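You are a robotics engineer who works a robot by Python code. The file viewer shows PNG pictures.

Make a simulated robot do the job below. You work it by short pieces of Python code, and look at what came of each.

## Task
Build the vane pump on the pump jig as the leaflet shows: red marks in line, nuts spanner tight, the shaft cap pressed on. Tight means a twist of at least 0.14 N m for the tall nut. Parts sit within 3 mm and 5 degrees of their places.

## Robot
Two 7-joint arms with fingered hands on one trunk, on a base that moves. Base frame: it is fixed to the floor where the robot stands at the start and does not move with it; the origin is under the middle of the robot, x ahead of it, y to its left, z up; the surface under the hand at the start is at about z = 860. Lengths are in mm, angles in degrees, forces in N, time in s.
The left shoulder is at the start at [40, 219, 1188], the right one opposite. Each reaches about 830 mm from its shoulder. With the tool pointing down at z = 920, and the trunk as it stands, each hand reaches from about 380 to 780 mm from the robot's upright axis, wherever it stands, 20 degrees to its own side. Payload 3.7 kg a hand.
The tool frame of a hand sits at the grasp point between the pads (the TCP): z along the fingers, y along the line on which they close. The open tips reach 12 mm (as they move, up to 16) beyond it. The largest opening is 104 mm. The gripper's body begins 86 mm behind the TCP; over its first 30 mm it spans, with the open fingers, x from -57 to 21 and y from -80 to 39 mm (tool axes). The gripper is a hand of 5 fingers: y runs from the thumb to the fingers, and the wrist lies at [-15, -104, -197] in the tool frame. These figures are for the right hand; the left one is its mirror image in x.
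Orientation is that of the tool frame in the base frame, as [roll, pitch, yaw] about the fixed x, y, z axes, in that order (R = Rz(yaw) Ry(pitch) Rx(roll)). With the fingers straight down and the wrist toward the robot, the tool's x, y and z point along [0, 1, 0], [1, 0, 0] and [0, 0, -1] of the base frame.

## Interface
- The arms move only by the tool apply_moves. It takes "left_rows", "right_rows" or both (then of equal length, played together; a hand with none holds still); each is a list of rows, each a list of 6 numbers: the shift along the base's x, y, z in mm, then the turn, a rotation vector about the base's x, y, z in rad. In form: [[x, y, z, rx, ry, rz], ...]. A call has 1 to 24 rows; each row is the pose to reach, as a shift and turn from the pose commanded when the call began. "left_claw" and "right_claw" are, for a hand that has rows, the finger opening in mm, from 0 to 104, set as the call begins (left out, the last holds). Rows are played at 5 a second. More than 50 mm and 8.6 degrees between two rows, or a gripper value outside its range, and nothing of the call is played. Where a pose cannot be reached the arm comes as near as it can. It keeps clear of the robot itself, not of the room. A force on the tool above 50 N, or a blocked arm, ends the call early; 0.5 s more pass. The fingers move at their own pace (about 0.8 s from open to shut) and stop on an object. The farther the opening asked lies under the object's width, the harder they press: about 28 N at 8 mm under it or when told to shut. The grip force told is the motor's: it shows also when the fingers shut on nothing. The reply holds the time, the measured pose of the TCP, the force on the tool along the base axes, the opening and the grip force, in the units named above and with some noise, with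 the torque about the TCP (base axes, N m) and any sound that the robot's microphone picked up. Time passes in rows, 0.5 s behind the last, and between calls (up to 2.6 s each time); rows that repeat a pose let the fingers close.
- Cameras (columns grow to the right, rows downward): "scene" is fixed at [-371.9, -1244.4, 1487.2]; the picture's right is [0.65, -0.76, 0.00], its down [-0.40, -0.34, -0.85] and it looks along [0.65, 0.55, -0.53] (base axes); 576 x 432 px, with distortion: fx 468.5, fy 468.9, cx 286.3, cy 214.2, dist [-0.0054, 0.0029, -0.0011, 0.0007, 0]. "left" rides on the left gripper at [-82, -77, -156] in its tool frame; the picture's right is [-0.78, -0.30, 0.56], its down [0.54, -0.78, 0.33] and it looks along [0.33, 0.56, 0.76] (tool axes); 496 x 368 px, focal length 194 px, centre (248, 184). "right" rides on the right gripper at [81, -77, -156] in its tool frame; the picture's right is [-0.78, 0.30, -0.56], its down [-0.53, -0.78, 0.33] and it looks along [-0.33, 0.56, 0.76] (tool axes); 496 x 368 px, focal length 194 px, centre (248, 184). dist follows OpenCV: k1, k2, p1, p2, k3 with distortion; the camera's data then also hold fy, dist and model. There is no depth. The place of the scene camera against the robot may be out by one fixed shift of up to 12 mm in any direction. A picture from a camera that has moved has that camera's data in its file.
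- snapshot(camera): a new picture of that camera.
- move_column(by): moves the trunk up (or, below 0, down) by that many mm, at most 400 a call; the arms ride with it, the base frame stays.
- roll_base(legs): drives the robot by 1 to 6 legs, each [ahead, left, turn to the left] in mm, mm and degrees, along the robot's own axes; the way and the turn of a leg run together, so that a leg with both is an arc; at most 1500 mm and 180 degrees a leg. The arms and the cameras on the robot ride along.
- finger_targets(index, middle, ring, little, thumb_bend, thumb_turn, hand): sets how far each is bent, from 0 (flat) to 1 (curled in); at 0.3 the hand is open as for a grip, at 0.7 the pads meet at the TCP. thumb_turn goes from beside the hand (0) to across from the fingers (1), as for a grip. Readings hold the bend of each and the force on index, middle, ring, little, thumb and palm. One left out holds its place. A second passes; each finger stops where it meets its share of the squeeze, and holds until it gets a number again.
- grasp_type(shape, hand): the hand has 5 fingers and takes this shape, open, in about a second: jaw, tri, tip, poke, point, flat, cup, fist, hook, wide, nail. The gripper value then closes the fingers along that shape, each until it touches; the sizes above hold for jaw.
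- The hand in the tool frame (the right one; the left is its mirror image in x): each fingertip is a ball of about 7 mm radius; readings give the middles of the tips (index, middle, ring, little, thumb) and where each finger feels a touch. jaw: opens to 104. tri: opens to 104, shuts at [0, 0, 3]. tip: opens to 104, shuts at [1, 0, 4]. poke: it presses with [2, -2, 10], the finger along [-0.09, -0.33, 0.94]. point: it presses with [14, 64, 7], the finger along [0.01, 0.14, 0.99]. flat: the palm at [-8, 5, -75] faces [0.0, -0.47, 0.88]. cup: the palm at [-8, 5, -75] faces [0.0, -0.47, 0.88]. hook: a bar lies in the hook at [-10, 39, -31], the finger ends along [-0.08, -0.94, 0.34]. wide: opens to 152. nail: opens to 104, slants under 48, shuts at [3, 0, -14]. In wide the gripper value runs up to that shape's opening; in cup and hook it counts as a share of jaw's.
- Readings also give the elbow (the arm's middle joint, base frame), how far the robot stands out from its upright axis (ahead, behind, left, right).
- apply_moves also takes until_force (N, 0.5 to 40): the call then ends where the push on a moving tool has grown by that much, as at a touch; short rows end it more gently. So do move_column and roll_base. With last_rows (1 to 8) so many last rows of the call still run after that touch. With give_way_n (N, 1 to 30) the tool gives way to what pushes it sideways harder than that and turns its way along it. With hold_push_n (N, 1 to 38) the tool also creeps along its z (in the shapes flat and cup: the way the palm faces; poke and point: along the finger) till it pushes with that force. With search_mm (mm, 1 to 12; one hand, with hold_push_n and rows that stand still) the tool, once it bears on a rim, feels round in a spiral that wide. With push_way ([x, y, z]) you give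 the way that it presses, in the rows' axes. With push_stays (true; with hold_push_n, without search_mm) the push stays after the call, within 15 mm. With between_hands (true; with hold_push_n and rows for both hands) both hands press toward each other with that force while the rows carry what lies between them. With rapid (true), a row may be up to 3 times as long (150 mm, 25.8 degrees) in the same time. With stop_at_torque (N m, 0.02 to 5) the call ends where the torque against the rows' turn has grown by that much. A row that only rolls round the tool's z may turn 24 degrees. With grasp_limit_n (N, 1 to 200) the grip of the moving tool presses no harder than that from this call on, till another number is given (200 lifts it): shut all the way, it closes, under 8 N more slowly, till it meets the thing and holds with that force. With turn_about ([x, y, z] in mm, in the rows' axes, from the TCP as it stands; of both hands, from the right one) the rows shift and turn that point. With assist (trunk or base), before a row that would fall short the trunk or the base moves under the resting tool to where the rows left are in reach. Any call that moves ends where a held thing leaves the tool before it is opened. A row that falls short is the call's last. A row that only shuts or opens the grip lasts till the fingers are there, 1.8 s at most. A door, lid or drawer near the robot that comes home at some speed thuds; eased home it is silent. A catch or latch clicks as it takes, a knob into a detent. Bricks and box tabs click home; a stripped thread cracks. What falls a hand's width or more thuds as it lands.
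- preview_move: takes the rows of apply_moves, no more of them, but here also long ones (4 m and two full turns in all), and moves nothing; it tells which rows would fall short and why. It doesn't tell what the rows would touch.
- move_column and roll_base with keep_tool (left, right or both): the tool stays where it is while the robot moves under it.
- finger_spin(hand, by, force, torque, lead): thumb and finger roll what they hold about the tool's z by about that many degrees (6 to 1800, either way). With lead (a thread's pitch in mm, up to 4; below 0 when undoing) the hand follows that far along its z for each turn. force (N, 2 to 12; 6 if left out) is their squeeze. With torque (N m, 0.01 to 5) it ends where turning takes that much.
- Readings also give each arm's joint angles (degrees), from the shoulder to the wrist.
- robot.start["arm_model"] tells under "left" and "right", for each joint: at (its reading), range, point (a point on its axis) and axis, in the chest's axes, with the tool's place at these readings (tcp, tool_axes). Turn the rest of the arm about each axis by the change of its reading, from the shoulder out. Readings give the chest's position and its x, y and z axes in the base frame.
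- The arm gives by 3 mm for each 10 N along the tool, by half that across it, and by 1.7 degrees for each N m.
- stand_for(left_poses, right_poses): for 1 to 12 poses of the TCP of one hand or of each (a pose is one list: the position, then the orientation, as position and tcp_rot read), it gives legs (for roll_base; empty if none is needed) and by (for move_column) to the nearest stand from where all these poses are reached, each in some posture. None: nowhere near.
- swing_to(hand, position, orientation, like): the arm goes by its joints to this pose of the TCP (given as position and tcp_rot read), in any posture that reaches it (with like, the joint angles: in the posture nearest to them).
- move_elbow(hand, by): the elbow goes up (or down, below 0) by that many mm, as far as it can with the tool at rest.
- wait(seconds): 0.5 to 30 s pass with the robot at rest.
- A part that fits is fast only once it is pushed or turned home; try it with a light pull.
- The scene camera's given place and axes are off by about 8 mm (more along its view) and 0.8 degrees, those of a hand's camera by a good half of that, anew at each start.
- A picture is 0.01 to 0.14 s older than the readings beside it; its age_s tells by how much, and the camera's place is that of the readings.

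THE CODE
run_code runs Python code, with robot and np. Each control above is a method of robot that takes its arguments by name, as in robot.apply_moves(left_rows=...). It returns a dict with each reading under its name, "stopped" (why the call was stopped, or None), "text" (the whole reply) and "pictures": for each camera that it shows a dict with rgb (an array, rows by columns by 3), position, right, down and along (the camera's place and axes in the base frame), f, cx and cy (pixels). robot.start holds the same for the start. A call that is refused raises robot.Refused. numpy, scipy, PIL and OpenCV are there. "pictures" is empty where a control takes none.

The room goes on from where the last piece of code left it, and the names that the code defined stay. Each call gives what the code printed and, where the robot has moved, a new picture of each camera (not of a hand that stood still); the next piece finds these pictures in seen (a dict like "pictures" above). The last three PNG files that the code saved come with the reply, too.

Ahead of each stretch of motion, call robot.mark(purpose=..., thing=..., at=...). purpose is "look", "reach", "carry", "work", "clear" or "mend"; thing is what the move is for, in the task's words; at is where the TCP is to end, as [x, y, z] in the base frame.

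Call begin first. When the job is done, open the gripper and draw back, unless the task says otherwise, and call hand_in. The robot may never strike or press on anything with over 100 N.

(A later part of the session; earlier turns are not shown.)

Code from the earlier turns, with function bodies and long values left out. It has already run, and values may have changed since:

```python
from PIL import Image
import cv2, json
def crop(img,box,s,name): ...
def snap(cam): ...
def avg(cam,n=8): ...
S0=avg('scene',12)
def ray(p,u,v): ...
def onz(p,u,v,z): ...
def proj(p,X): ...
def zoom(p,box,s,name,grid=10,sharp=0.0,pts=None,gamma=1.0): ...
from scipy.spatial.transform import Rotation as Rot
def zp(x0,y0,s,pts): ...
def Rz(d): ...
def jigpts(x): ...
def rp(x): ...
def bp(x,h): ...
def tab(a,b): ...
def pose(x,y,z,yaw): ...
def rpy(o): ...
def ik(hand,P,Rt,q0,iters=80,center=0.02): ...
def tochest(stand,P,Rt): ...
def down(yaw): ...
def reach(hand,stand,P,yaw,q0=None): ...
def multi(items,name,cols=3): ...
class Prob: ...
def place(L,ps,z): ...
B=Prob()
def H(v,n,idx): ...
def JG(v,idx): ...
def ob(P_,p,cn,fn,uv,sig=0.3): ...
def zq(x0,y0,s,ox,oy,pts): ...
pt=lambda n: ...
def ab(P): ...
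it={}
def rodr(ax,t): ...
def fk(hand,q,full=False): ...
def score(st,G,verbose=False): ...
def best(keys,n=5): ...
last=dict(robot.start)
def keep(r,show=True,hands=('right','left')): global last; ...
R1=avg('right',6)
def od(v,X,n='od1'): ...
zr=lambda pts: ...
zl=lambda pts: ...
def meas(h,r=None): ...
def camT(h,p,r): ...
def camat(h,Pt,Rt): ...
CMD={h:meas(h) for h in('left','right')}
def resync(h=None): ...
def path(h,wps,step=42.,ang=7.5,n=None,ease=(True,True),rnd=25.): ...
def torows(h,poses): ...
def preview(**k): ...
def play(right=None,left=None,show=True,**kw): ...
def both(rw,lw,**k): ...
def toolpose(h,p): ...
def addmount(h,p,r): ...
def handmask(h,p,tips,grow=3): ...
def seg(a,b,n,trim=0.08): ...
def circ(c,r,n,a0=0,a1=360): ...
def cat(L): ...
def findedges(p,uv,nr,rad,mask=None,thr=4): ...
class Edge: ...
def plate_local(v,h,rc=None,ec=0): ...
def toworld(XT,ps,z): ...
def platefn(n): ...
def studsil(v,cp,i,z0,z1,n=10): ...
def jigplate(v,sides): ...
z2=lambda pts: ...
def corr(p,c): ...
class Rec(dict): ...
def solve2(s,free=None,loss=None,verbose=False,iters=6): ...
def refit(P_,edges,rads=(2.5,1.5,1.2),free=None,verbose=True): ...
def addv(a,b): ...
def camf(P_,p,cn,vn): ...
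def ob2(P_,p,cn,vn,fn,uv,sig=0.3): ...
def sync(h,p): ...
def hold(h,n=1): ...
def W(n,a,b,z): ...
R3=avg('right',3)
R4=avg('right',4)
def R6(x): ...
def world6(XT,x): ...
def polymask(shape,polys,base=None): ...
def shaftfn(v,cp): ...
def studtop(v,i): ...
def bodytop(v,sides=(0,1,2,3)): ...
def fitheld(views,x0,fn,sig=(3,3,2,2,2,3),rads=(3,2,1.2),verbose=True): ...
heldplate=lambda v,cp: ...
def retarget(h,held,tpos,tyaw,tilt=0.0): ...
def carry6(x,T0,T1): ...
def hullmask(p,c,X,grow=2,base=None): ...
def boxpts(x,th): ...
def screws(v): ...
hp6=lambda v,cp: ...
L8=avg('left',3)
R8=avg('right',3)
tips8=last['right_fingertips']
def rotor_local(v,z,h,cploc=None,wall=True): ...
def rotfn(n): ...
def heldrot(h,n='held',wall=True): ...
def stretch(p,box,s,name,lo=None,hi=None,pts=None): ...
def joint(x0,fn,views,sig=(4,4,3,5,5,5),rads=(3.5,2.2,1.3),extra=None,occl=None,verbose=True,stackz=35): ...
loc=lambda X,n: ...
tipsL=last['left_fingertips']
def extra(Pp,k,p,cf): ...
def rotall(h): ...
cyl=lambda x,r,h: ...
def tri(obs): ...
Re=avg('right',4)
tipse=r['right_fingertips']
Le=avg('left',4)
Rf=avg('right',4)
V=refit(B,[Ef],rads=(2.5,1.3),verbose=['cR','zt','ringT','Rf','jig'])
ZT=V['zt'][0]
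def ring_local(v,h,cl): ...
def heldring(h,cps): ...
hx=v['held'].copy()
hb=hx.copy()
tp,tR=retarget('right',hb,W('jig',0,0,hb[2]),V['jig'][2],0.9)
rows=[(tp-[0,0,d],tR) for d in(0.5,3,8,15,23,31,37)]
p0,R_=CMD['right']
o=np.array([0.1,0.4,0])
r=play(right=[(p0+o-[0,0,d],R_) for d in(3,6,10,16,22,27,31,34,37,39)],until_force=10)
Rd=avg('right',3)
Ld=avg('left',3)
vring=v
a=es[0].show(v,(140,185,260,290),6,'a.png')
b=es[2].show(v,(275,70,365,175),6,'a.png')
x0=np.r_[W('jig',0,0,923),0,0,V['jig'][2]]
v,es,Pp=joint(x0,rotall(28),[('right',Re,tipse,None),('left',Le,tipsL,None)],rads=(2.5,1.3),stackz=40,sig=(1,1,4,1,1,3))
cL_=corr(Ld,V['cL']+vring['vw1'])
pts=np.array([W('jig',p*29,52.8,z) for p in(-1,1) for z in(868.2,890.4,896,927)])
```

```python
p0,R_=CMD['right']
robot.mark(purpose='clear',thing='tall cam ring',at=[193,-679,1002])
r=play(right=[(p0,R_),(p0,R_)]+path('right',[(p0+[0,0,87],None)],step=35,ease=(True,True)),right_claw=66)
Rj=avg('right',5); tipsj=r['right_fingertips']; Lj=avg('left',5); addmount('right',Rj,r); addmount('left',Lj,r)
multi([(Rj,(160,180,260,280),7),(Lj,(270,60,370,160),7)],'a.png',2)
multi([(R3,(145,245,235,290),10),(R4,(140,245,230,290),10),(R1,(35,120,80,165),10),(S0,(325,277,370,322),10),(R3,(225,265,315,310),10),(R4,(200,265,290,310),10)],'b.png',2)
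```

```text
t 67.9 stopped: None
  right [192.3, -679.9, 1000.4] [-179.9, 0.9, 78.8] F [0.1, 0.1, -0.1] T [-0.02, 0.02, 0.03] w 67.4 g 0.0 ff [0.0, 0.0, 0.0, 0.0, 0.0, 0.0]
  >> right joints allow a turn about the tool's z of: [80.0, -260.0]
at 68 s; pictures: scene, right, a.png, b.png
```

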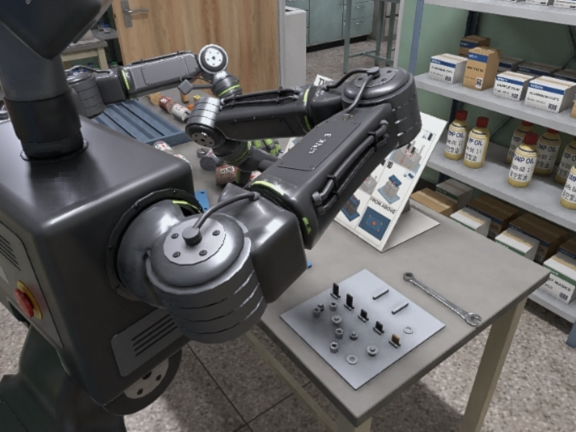

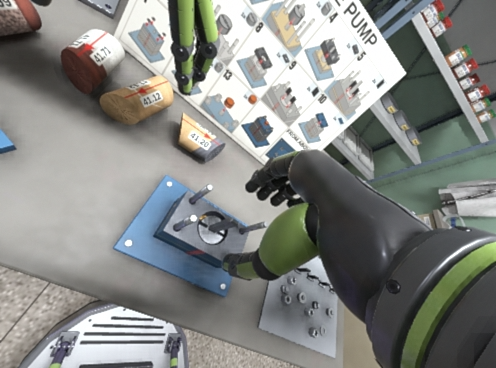

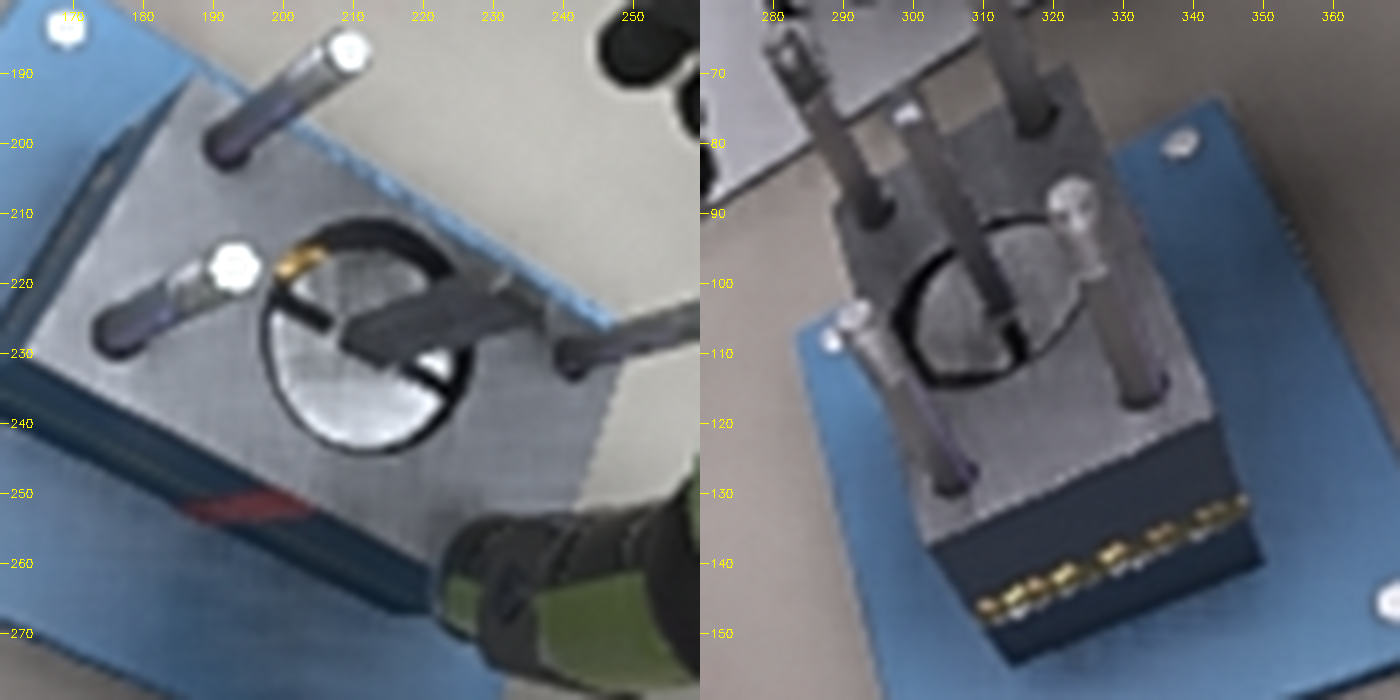

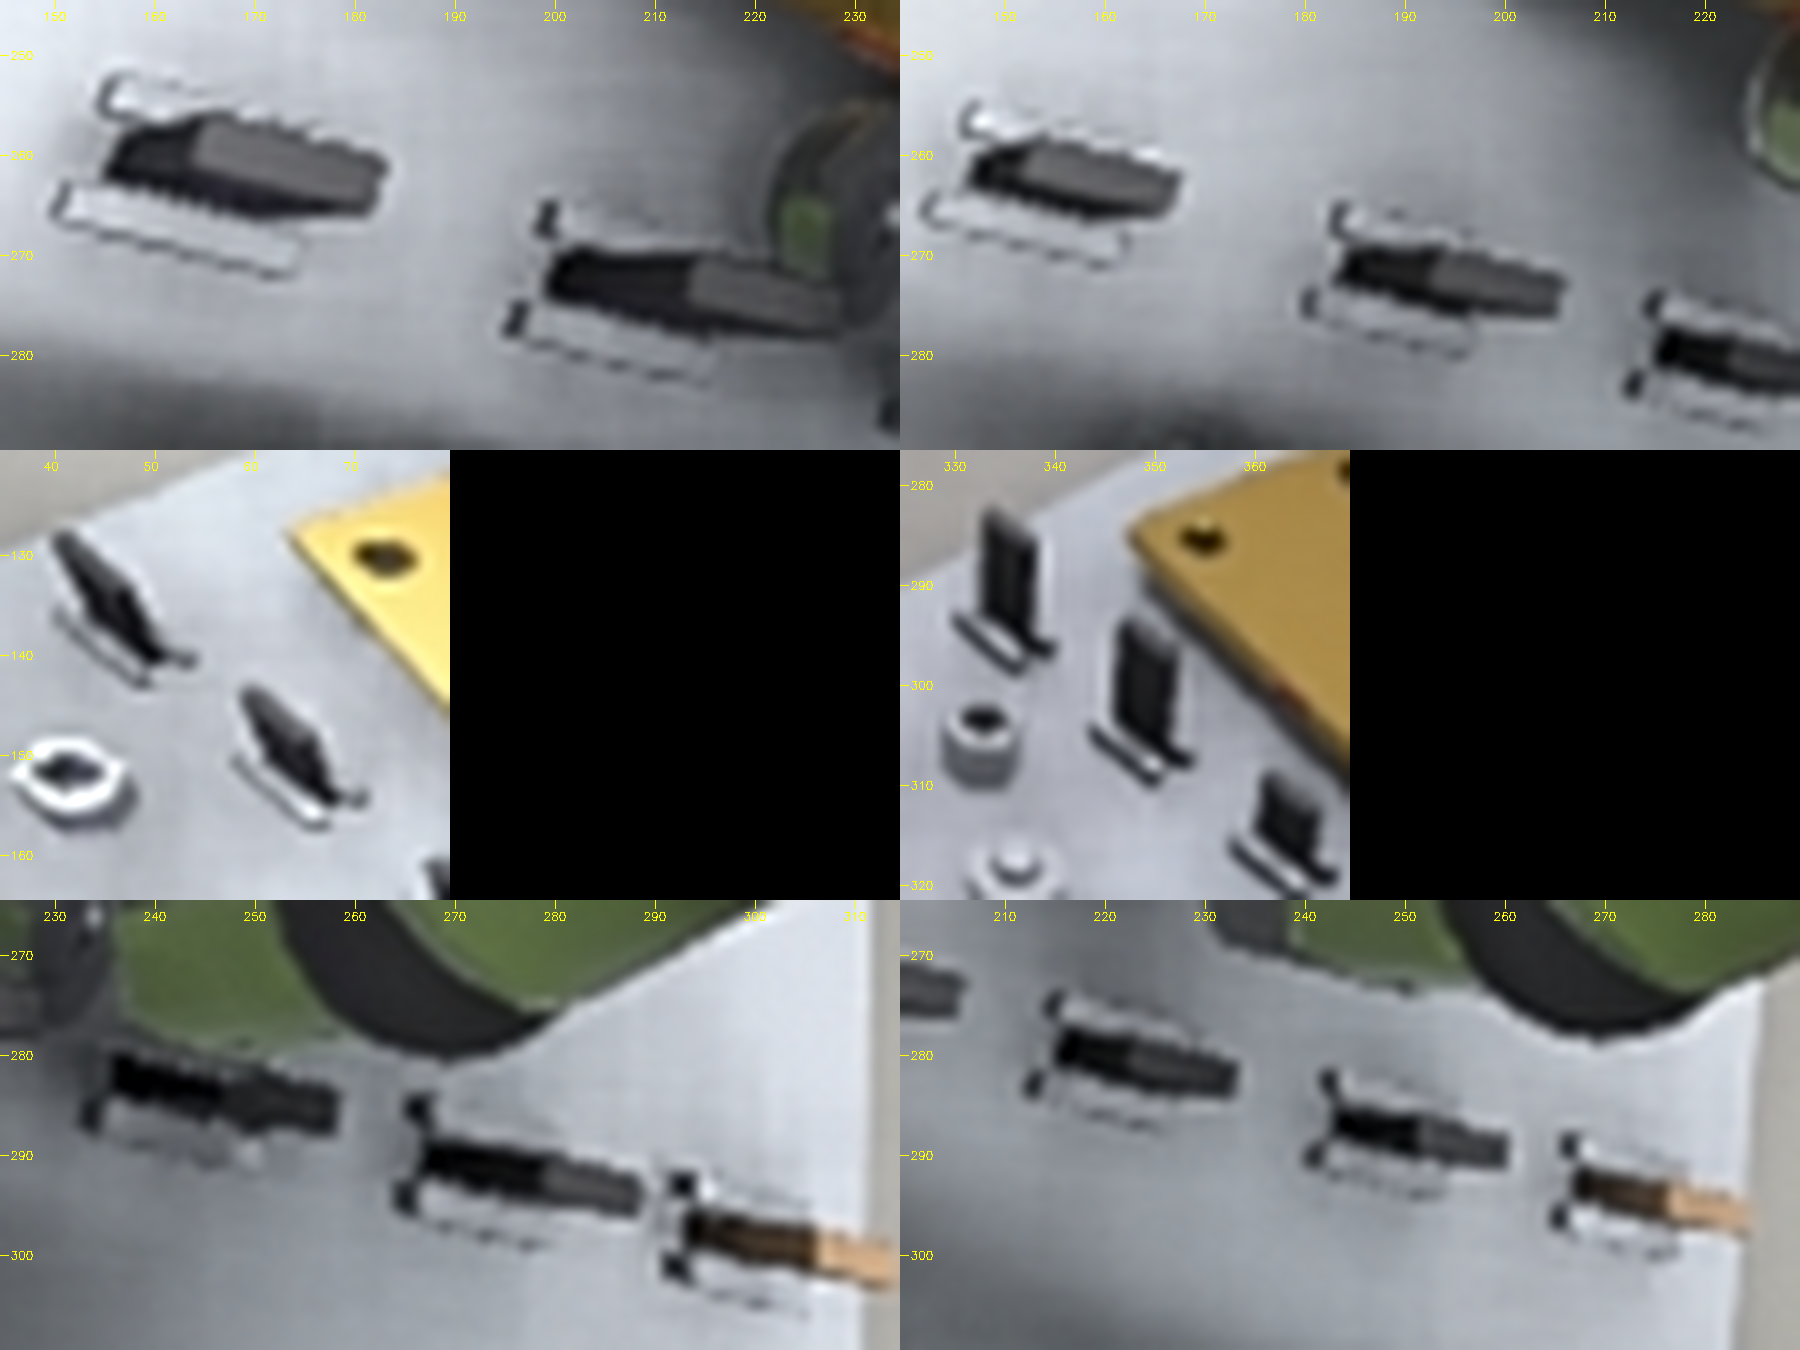

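```python
for n,k,h in(('v1','v1',28),('v2','v2',28),('v3','v3',19),('v4','v4',19)): B.add(n,[*it[k][:2],-12,h+2],[20,20,3,3])
B.add('vd',[1.6,6],1)
def VN(v,n,idx):
    t,w=v['vd']; h=v[n][3]; T={0:(-t,w,h),1:(-t,-w,h),2:(t,-w,h),3:(t,w,h),'c':(0,0,h)}
    return place([T[i] for i in idx],v[n],v['zt'][0])
ob2(B,R3,'cR','R3',lambda v:VN(v,'v1',[3,0,1,2]),zq(145,245,10,0,0,[(203,113),(191,163),(369,215),(389,163)]),.4)
ob2(B,R3,'cR','R3',lambda v:VN(v,'v2',[3,0]),zq(145,245,10,0,0,[(697,253),(688,301)]),.4)
ob2(B,R4,'cR','R4',lambda v:VN(v,'v1',[3,0,1,2]),zq(140,245,10,900,0,[(1032,135),(1022,178),(1168,219),(1183,177)]),.4)
ob2(B,R4,'cR','R4',lambda v:VN(v,'v2',[3,0,1,2]),zq(140,245,10,900,0,[(1441,247),(1432,289),(1558,319),(1567,278)]),.4)
ob2(B,R4,'cR','R4',lambda v:VN(v,'v3',[3,0,1,2]),zq(200,265,10,900,900,[(1135,1039),(1128,1078),(1235,1100),(1241,1062)]),.4)
ob2(B,R4,'cR','R4',lambda v:VN(v,'v4',[3,0,1,2]),zq(200,265,10,900,900,[(1422,1119),(1418,1155),(1506,1171),(1510,1136)]),.4)
ob2(B,R3,'cR','R3',lambda v:VN(v,'v4',[3,0,1,2]),zq(225,265,10,0,900,[(547,1156),(543,1199),(641,1217),(645,1176)]),.4)
for n,q in(('v1',(461,169)),('v2',(556,246)),('v3',(657,353)),('v4',(765,438))): ob(B,S0,'cS',lambda v,n=n:VN(v,n,['c']),zp(270,260,7,[q]),.4)
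for n,q in(('v1',(92,558)),('v2',(283,713))): ob2(B,R1,'cR','R1',lambda v,n=n:VN(v,n,['c']),zq(35,120,10,0,450,[q]),.6)
E10=Edge(R4,camf(B,R4,'cR','R4'),platefn('ringT'),handmask('right',R4,tips8))
V=refit(B,[E10],rads=(2,1.3),verbose=['v1','v2','v3','v4','vd','zt','jig','m3']); ZT=V['zt'][0]
x0=np.r_[W('jig',0,0,925.5),0,0,V['jig'][2]]
cj=corr(Rj,V['cR']); cjl=corr(Lj,V['cL'])
shaftbox=lambda z0:np.array([W('jig',p*2.5,q*4.5,z) for p in(-1,1) for q in(-1,1) for z in(z0,982)])
stud0=lambda z0:np.array([W('jig',-19+p*3.7,41+q*3.7,z) for p in(-1,1) for q in(-1,1) for z in(z0,982)])
v,es,Pp=joint(x0,heldrot(28,wall=False),[('right',Rj,tipsj,hullmask(Rj,cj,shaftbox(926),1)),('left',Lj,tipsL,hullmask(Lj,cjl,shaftbox(926),1,hullmask(Lj,cjl,stud0(926),1)))],rads=(1.5,1.1),stackz=70,sig=(1,1,2,.3,.3,3))
rot1=v['held'].copy()
es[0].show(v,(190,205,240,250),16,'a.png',gamma=.8)
zoom(Rf,(290,0,496,120),6,'b.png',sharp=.3)
```

```text
zt [862.38] +- [1.08]
jig [ 193.07 -678.11  -12.03] +- [0.36 0.39 0.06]
m3 [ 296.5  -863.98    1.81] +- [0.54 0.48 0.54]
v1 [ 188.55 -865.79  -12.05   33.39] +- [0.39 0.43 0.81 0.78]
v2 [ 180.78 -902.69  -11.02   33.1 ] +- [0.41 0.49 1.17 0.71]
v3 [ 172.86 -938.9   -10.24   23.73] +- [0.44 0.58 1.46 0.75]
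v4 [ 164.99 -975.46   -9.39   23.58] +- [0.43 0.63 1.06 0.63]
vd [1.71 6.43] +- [0.06 0.08]
wrms 0.513 2261
held [ 193.1  -678.36  925.86   -0.02    0.12  -10.24] +- [0.15 0.32 0.47 0.29 0.29 0.64]
vw0 [-0.03 -0.11 -0.01 -0.56  0.56 -0.33 -0.    0.   -0.  ] +- [0.05 0.05 0.06 0.23 0.22 0.31 0.   0.   0.  ]
vw1 [-0.03 -0.02 -0.02 -0.17 -0.34  0.07  0.    0.    0.  ] +- [0.04 0.05 0.03 0.24 0.26 0.18 0.   0.   0.  ]
wrms 0.524 289
rel jig [  0.08  -0.23 925.86] tilt [-0.02  0.12] dyaw 1.7965661794673018
at 68 s; pictures: a.png, b.png
```

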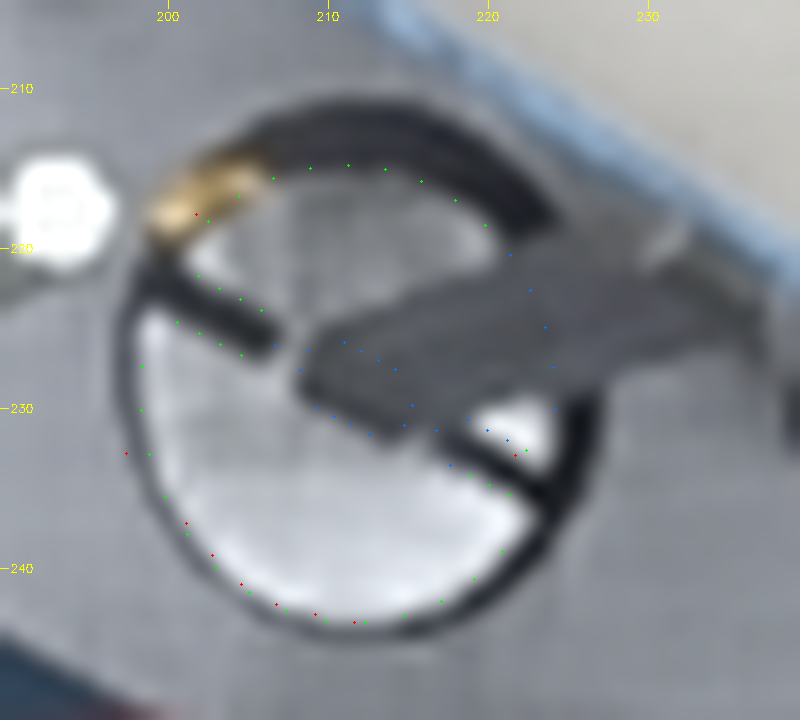

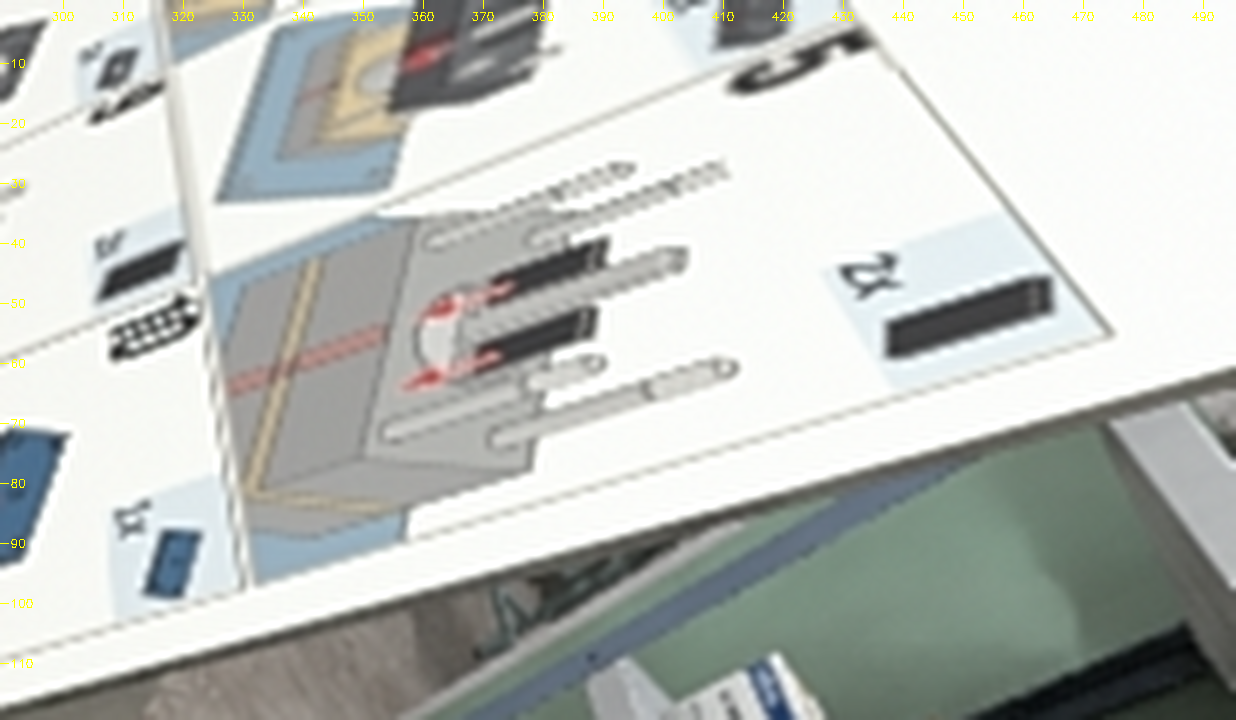

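```python
robot.mark(purpose='reach',thing='tall vane',at=[189,-866,896])
r=keep(robot.grasp_type(shape='tip',hand='right'),hands=('right',)); print(r['right_fingertips'],r['right_bend'])
sync('right',Rj)
yw=78; g=np.r_[V['v1'][:2],ZT+33.3+32]
r=play(right=path('right',[(W('jig',15,-100,1003),yw),(g+[0,0,30],yw),(g,yw)],step=38),right_claw=18)
print(r['right_fingertips'],r['right_bend'])
Rk=avg('right',4); addmount('right',Rk,r); Lk=avg('left',2)
multi([(Rk,(190,150,330,290),5),(Lk,(230,0,330,100),7)],'a.png',2)
```

```text
t 68.8 stopped: None
  right [192.6, -679.6, 1000.3] [-179.9, 0.9, 78.8] F [-0.5, 0.4, -0.8] T [0.0, -0.01, 0.0] w 91.9 g 0.1 ff [0.0, 0.0, 0.0, 0.0, 0.0, 0.0]
[[1.2, 57.7, 2.7], [-10.2, -2.5, -43.0], [-24.1, -7.3, -50.0], [-37.1, -8.3, -57.2], [-0.5, -59.5, 1.8]] [0.31, 0.9, 0.92, 0.93, 0.34, 0.99]
sync right [ 191.76 -680.73 1001.31] [-179.94    0.94   78.78]
t 71.1 stopped: None
  right [188.6, -863.3, 927.4] [-179.8, 0.2, 78.2] F [-0.1, 0.7, -0.2] T [0.0, -0.02, 0.0] w 14.8 g 0.1 ff [0.1, 0.0, 0.1, 0.0, 0.1, 0.0]
  >> right joints allow a turn about the tool's z of: [70.0, -70.0]
[[-0.9, 15.6, 3.7], [-8.4, -3.4, -47.5], [-24.8, -7.2, -55.2], [-36.4, -7.5, -61.7], [0.2, -17.3, 2.7]] [0.63, 0.93, 0.95, 0.96, 0.64, 1.0]
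at 71 s; pictures: scene, right, a.png
```

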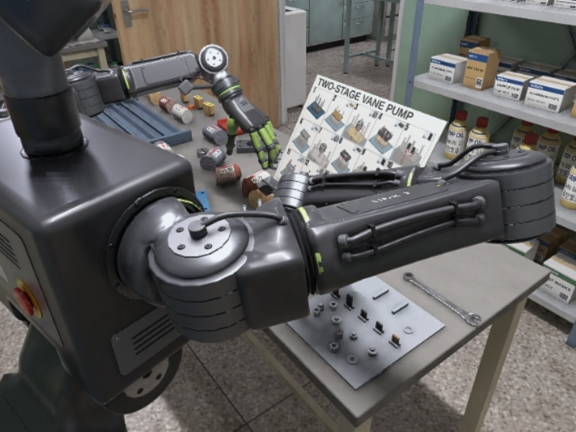

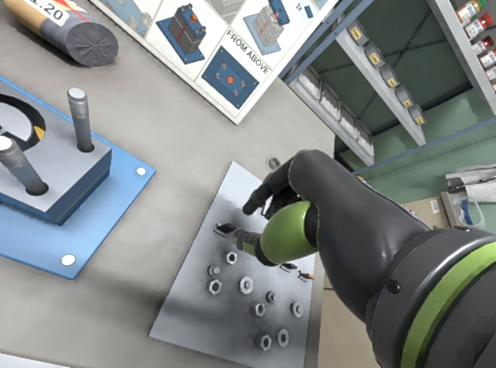

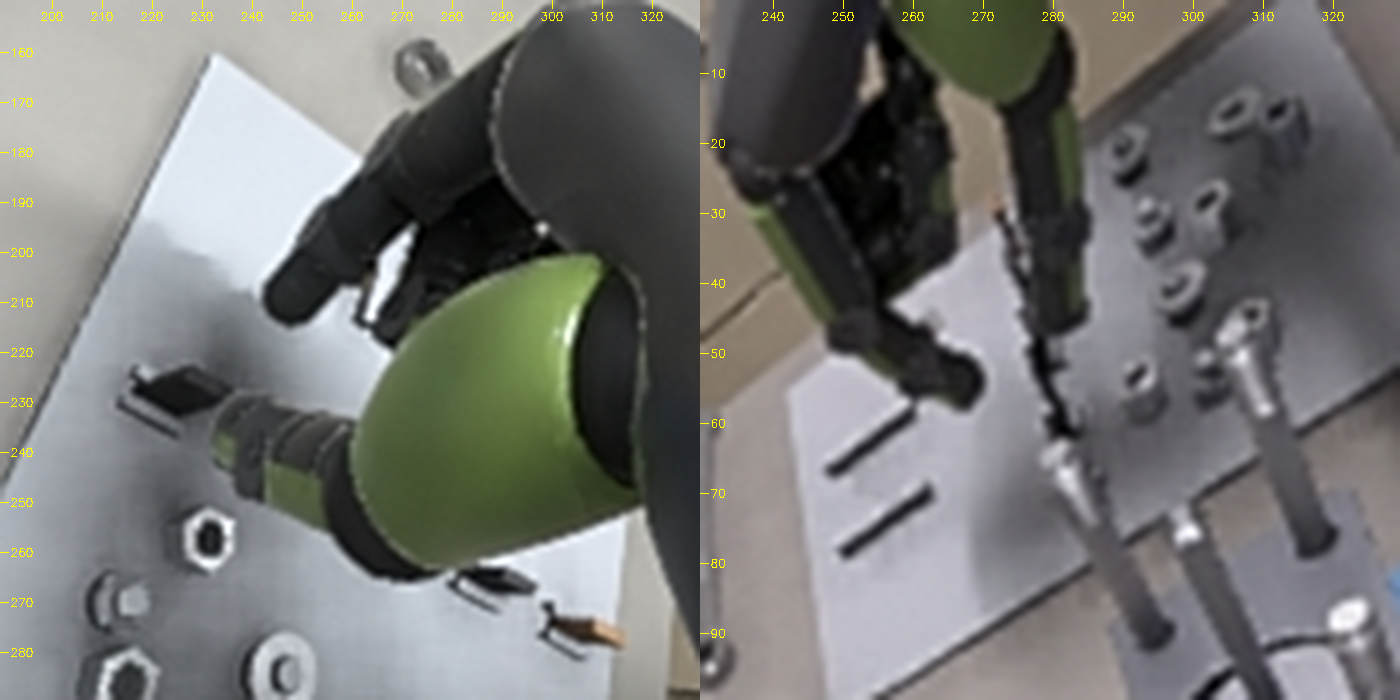

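```python
r=keep(robot.finger_targets(middle=0.35,ring=0.35,little=0.35,hand='right'),hands=('right',)); print(r['right_fingertips'],r['right_bend'],r['right_shape'])
Rk2=avg('right',4)
zoom(Rk2,(200,170,300,270),9,'a.png',pts=proj(corr(Rk2,V['cR']),VN(V,'v1',[0,1,2,3])),gamma=.7)
```

```text
t 72.4 stopped: None
  right [188.6, -863.2, 927.9] [-179.8, 0.2, 78.2] F [0.2, -1.0, 0.3] T [-0.05, -0.03, 0.01] w 18.0 g 0.0 ff [0.0, 0.0, 0.0, 0.1, 0.1, 0.1]
[[1.5, 15.7, 4.4], [-10.0, 14.0, -17.5], [-27.3, 8.2, -25.2], [-39.1, 3.9, -35.9], [0.2, -17.3, 2.7]] [0.62, 0.74, 0.76, 0.79, 0.64, 1.0] fingers
at 72 s; pictures: scene, right, a.png
```

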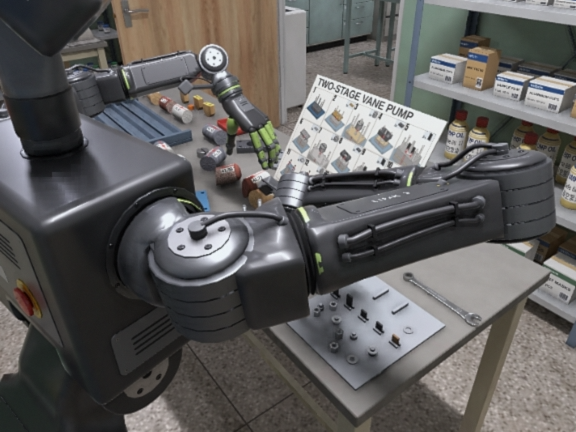

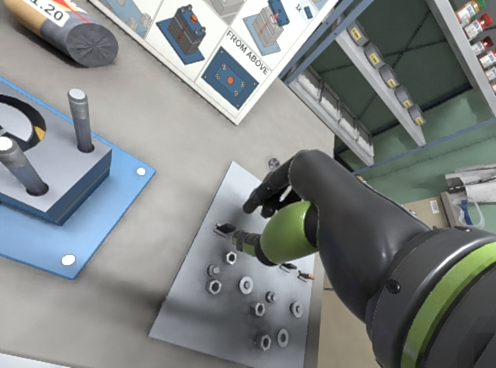

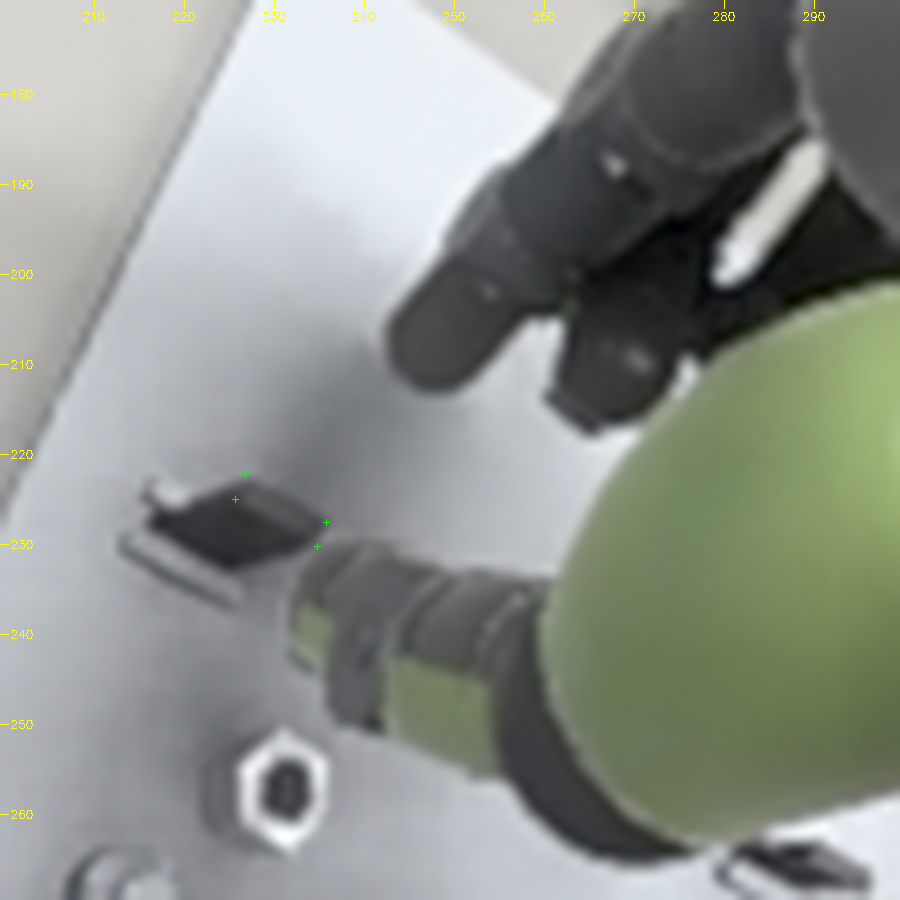

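```python
sync('right',Rk2); yw=V['v1'][2]+90; Rg=down(yw)
g=np.r_[V['v1'][:2],ZT+33.3]-Rg@[0.7,-0.6,0]
r=play(right=path('right',[(g+[0,0,14],yw),(g,yw)],step=11,rnd=6)); print(r['right_fingertips'],r['right_bend'],r['right_shape'])
Rl=avg('right',4); print(toolpose('right',Rl)[0],g)
zoom(Rl,(210,180,290,260),11,'a.png',pts=proj(corr(Rl,V['cR']),VN(V,'v1',[0,1,2,3])),gamma=.7)
```

```text
sync right [ 188.76 -863.83  927.95] [-179.86    0.28   78.28]
t 74.0 stopped: None
  right [189.7, -867.1, 894.6] [179.9, -0.1, 77.8] F [-0.8, -0.8, 0.6] T [0.03, -0.02, 0.01] w 17.8 g 0.0 ff [0.1, 0.0, 0.0, 0.0, 0.1, 0.1]
  >> right joints allow a turn about the tool's z of: [70.0, -70.0]
[[-0.3, 15.6, 4.4], [-10.9, 48.6, 2.5], [-27.2, 40.6, -3.0], [-37.7, 20.5, -18.3], [0.2, -17.3, 2.7]] [0.62, 0.38, 0.46, 0.65, 0.64, 1.0] fingers
[ 190.82 -866.74  895.09] [ 188.99 -866.6   895.68]
at 74 s; pictures: scene, right, a.png
```

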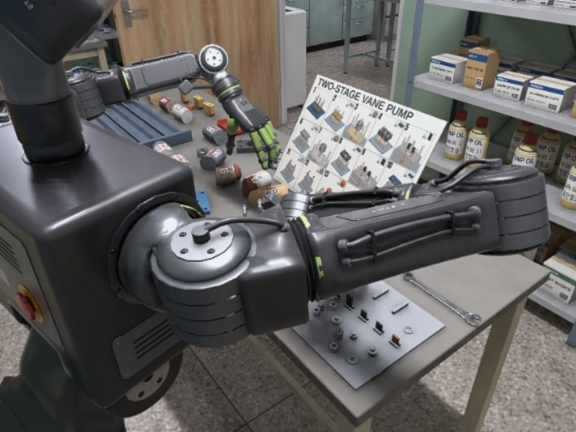

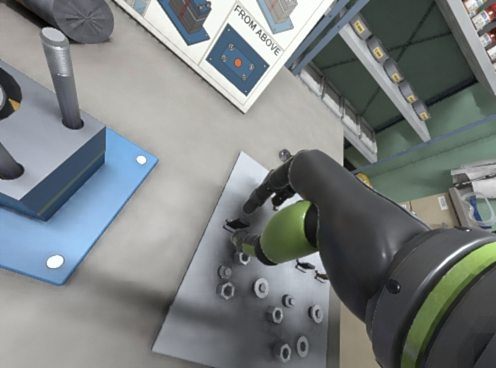

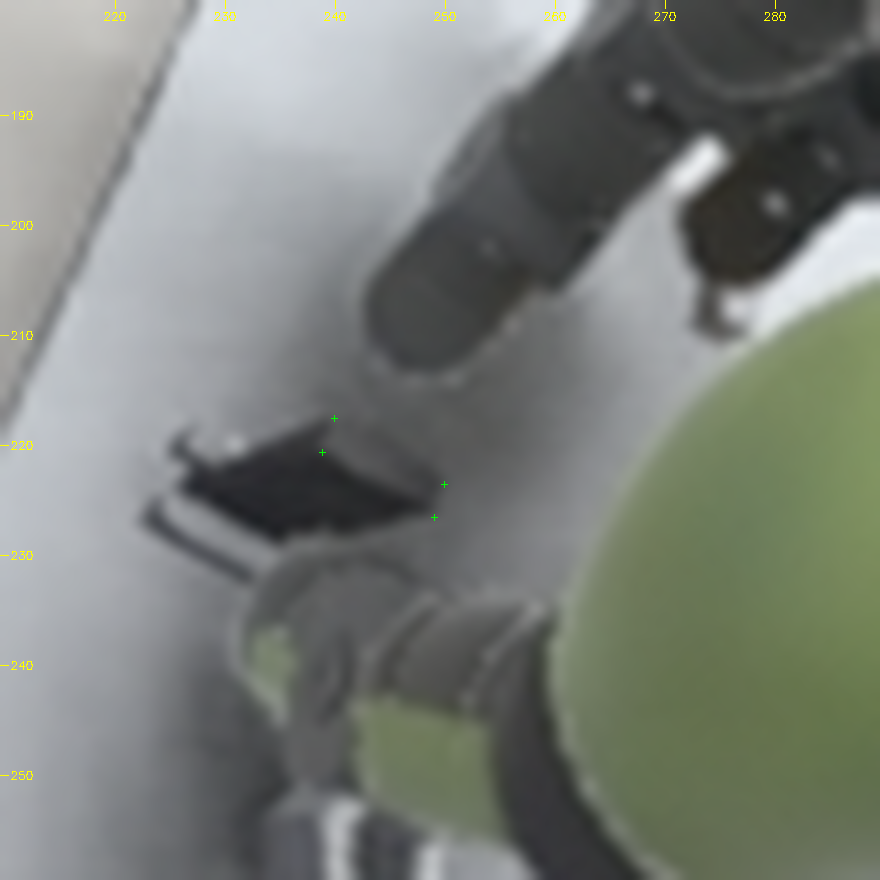

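```python
p0,R_=CMD['right']
r=play(right=[(p0+[-1.4,0.3,0.2],R_)],grasp_limit_n=8); print(r['right_fingertips'],r['right_bend'],r['right_shape'])
r=keep(robot.finger_targets(index=0.78,thumb_bend=0.78,hand='right'),hands=('right',)); print(r['right_fingertips'],r['right_bend'],r.get('right_touch'))
Rm=avg('right',4)
zoom(Rm,(210,180,290,260),11,'a.png',pts=proj(corr(Rm,V['cR']),VN(V,'v1',[0,1,2,3])),gamma=.7)
```

```text
t 74.8 stopped: None
  right [188.0, -868.0, 895.6] [179.9, -0.1, 77.9] F [0.8, 0.4, 0.2] T [-0.03, 0.02, -0.01] w 17.8 g 0.0 ff [0.0, 0.1, 0.1, 0.0, 0.0, 0.1]
  >> right joints allow a turn about the tool's z of: [70.0, -70.0]
[[-0.3, 15.6, 4.4], [-11.1, 51.8, 4.7], [-27.2, 44.6, -1.4], [-37.9, 25.3, -15.9], [0.2, -17.3, 2.7]] [0.62, 0.35, 0.42, 0.6, 0.64, 1.0] fingers
t 76.0 stopped: None
  right [188.0, -868.0, 895.4] [179.9, -0.1, 77.8] F [1.7, -0.6, 0.1] T [-0.02, 0.0, -0.02] w 0.0 g 5.1 ff [5.4, 0.0, 0.0, 0.0, 5.8, 0.0]
[[5.4, 13.6, 3.4], [-11.1, 51.8, 4.7], [-27.7, 49.5, -0.7], [-38.5, 26.7, -15.7], [1.9, -1.6, 1.8]] [0.66, 0.35, 0.38, 0.58, 0.75, 1.0] [[3.6, 9.0, 1.2], None, None, None, [2.5, 5.0, 1.5]]
at 76 s; pictures: scene, right, a.png
```

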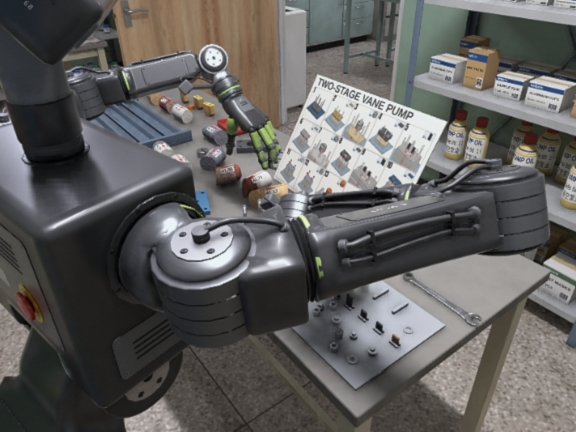

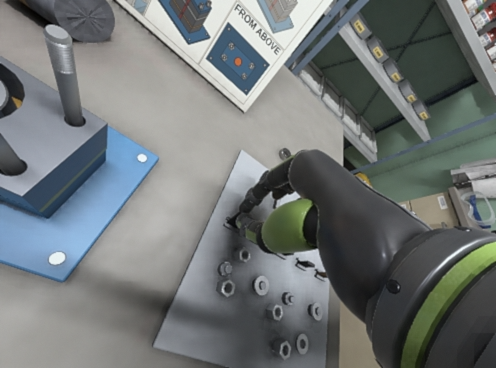

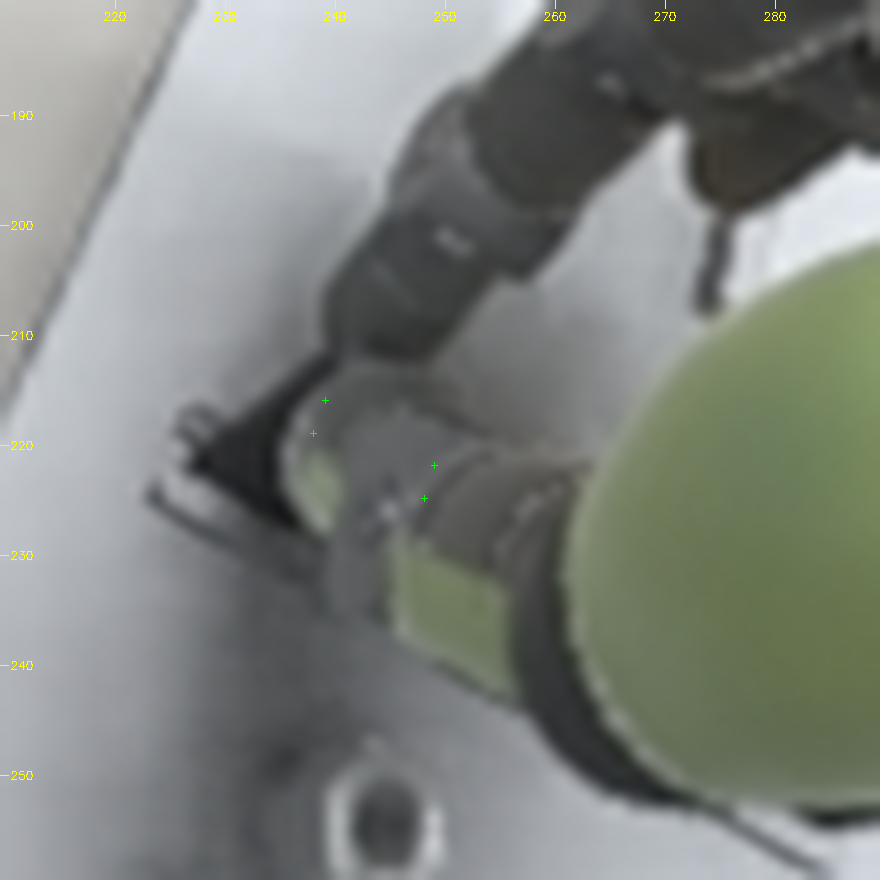

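```python
robot.mark(purpose='carry',thing='tall vane',at=[190,-692,937])
p0,R_=CMD['right']
r=play(right=[(p0+[0.3*k,0,d],R_) for k,d in((1,2),(2,6),(3,14),(3,28),(3,45),(3,60))]); print(r['right_fingertips'],r['right_bend'],r.get('right_touch'))
Rn=avg('right',5); Ln=avg('left',5)
multi([(Rn,(210,190,270,250),11),(Ln,(245,5,305,65),11)],'a.png',2)
```

```text
t 78.3 stopped: None
  right [188.5, -865.7, 957.6] [179.9, -0.1, 77.8] F [-0.3, 0.6, -0.7] T [0.01, 0.04, 0.02] w 0.0 g 5.2 ff [5.2, 0.1, 0.1, 0.0, 5.1, 0.1]
  >> right joints allow a turn about the tool's z of: [70.0, -70.0]
[[4.8, 12.4, 4.5], [-11.1, 51.8, 4.7], [-27.7, 49.5, -0.7], [-38.5, 26.7, -15.7], [0.0, 0.3, -0.3]] [0.66, 0.35, 0.37, 0.58, 0.76, 1.0] [[3.3, 8.9, 2.2], None, None, None, [1.5, 5.1, 2.0]]
at 78 s; pictures: scene, right, a.png
```

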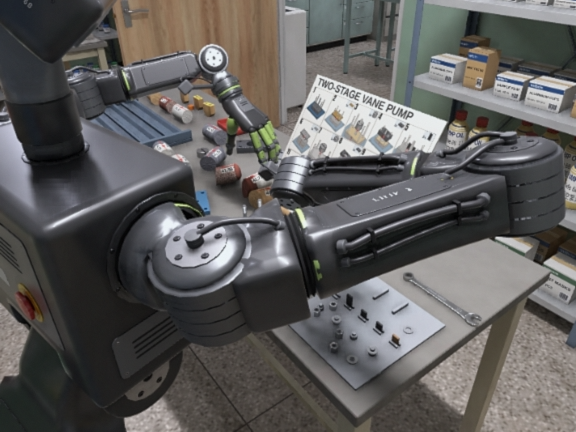

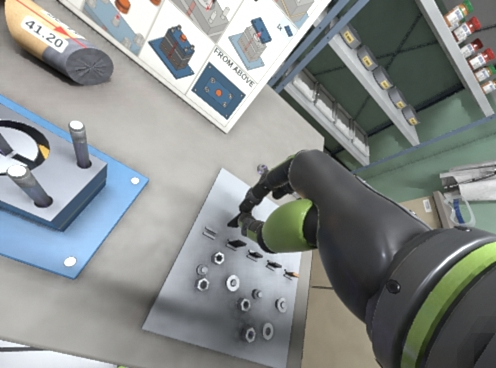

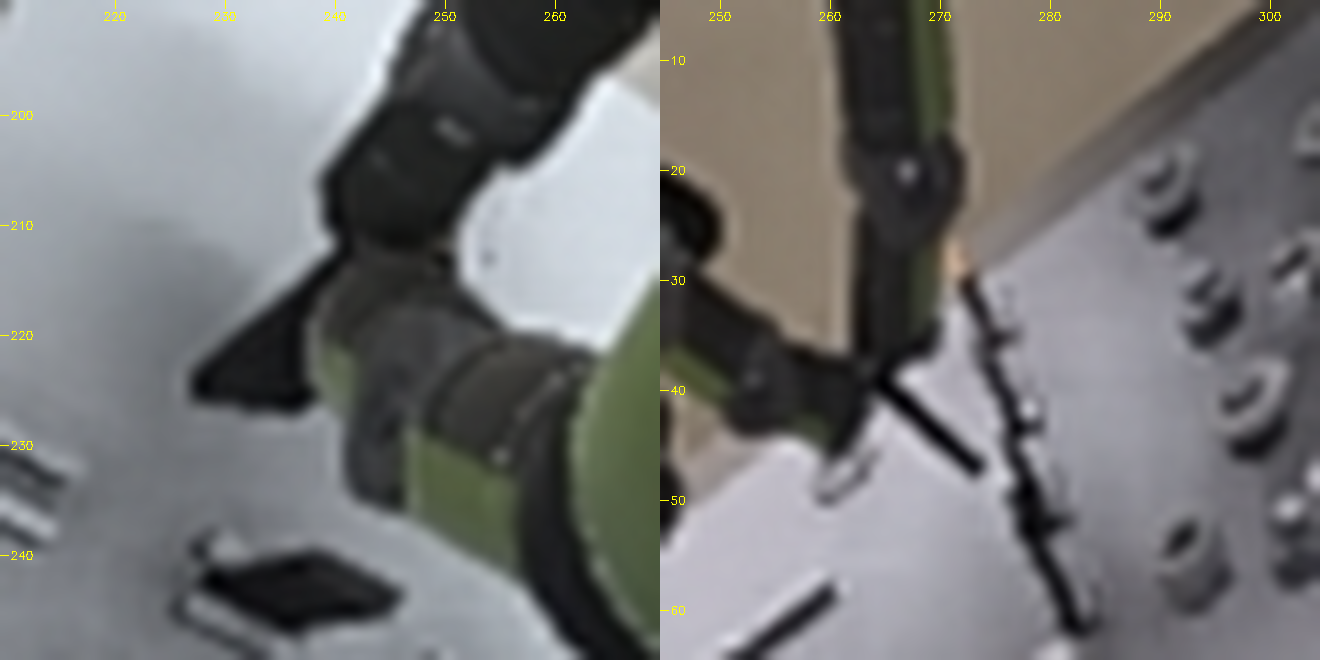

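```python
def Rq(x): return Rot.from_rotvec(np.radians(x[3:6])).as_matrix()
def boxsil(x,R0_,dims,cp,n=(3,5,9)):
    """box with local a(thick) b(width) z(up), origin = bottom centre; silhouette edges seen from cp"""
    t,w,h=dims; R=Rq(x)@R0_; cl=R.T@(cp-x[:3]); lo=np.array([-t,-w,0]); hi=np.array([t,w,h]); L=[]
    for ax in range(3):
        o=[k for k in range(3) if k!=ax]
        for s0 in(0,1):
            for s1 in(0,1):
                vis=[(cl[o[0]]>hi[o[0]]) if s0 else (cl[o[0]]<lo[o[0]]),(cl[o[1]]>hi[o[1]]) if s1 else (cl[o[1]]<lo[o[1]])]
                a=lo.copy(); a[o[0]]=(lo,hi)[s0][o[0]]; a[o[1]]=(lo,hi)[s1][o[1]]; b=a.copy(); b[ax]=hi[ax]
                L.append((seg(a,b,n[ax],(.3,.15,.06)[ax]),vis[0]!=vis[1]))
    X,Tn=cat([l[0] for l in L]); flag=np.concatenate([np.full(len(l[0][0]),l[1]) for l in L])
    return X@R.T+x[:3],Tn@R.T,flag
class BoxEdge(Edge):
    def __init__(s,p,cf,R0_,dims,mask,sig=0.4):
        s.R0=R0_; s.dims=dims
        Edge.__init__(s,p,cf,lambda v,cp:boxsil(v['held'],R0_,dims,cp)[:2],mask,sig)
    def update(s,v,rad):
        Edge.update(s,v,rad); s.flag=boxsil(v['held'],s.R0,s.dims,s.camf(v)['position'])[2]; s.ok&=s.flag
    def show(s,v,box,sc,name,gamma=.7):
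        c=zoom(s.p,box,sc,name,gamma=gamma,grid=5); x0,y0=max(int(box[0]),0),max(int(box[1]),0); cm=s.camf(v)
        uv=proj(cm,s.fn(v,cm['position'])[0]); f=lambda q:(int((q[0]-x0+.5)*sc),int((q[1]-y0+.5)*sc))
        for q,e,ok,fl in zip(uv,s.e,s.ok,s.flag):
            if fl: cv2.circle(c,f(q),2,(0,255,0) if ok else (0,120,255),-1)
            if ok and np.linalg.norm(q-e)>0.5: cv2.circle(c,f(e),2,(255,0,0),-1)
        Image.fromarray(c).save(name); return c
def keepmask(poly): return 1-polymask((368,496),[poly])
def vane_guess(p,r,hh,topgap=3.0):
    Pt,Rt=toolpose('right',p); tp_=np.array(r['right_fingertips']); n=tp_[0]-tp_[4]; n/=np.linalg.norm(n)
    c=(tp_[0]+tp_[4])/2; up=np.array([0,0,-1.]); up-=n*(up@n); up/=np.linalg.norm(up); e=np.cross(up,n)*(-1)
    Rl=np.c_[Rt@n,np.cross(Rt@up,Rt@n),Rt@up]
    return np.r_[Pt+Rt@(c-up*(hh-topgap)),0,0,0],Rl,Pt+Rt@c
VH=28.5; VD=(1.65,6.3,VH)
x0,Rl0,pc=vane_guess(Rn,last,VH); print(x0,Rl0)
Pp=Prob(); Pp.v=dict(V); Pp.add('held',x0,(3,3,2,6,6,6))
ea=BoxEdge(Rn,camf(Pp,Rn,'cR','w0'),Rl0,VD,keepmask([(220,205),(237,208),(239,212),(236,217),(236,226),(238,230),(220,232)]))
eb=BoxEdge(Ln,camf(Pp,Ln,'cL','w1'),Rl0,VD,keepmask([(265,41.5),(269,38.5),(274,43),(275,48),(272,51)]))
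def pinchterm(Rl0,pc,hh): return lambda v:np.r_[(((Rq(v['held'])@Rl0).T@(pc-v['held'][:3]))-[0,0,hh-3])/[0.7,2.5,2]]
Pp.terms.append(pinchterm(Rl0,pc,VH))
v=refit(Pp,[ea,eb],rads=(3,2,1.3),free=['held','w0','w1'],verbose=['held'])
Rv=Rq(v['held'])@Rl0; print(Rv); print('pinch in vane',Rv.T@(pc-v['held'][:3]))
Image.fromarray(np.hstack([ea.show(v,(215,200,255,240),16,'a.png'),eb.show(v,(250,22,290,62),16,'a.png')])).save('a.png')
```

```text
[ 186.68 -867.84  930.34    0.      0.      0.  ] [[ 0.93 -0.16  0.34]
 [ 0.15  0.99  0.06]
 [-0.34  0.    0.94]]
held [ 188.03 -867.65  928.73    3.08   -3.72   -4.33] +- [0.45 0.78 0.87 1.88 1.31 1.55]
wrms 0.357 38
[[ 0.96 -0.09  0.28]
 [ 0.1   0.99 -0.02]
 [-0.28  0.05  0.96]]
pinch in vane [ 0.06  1.74 26.55]
at 78 s; pictures: a.png
```

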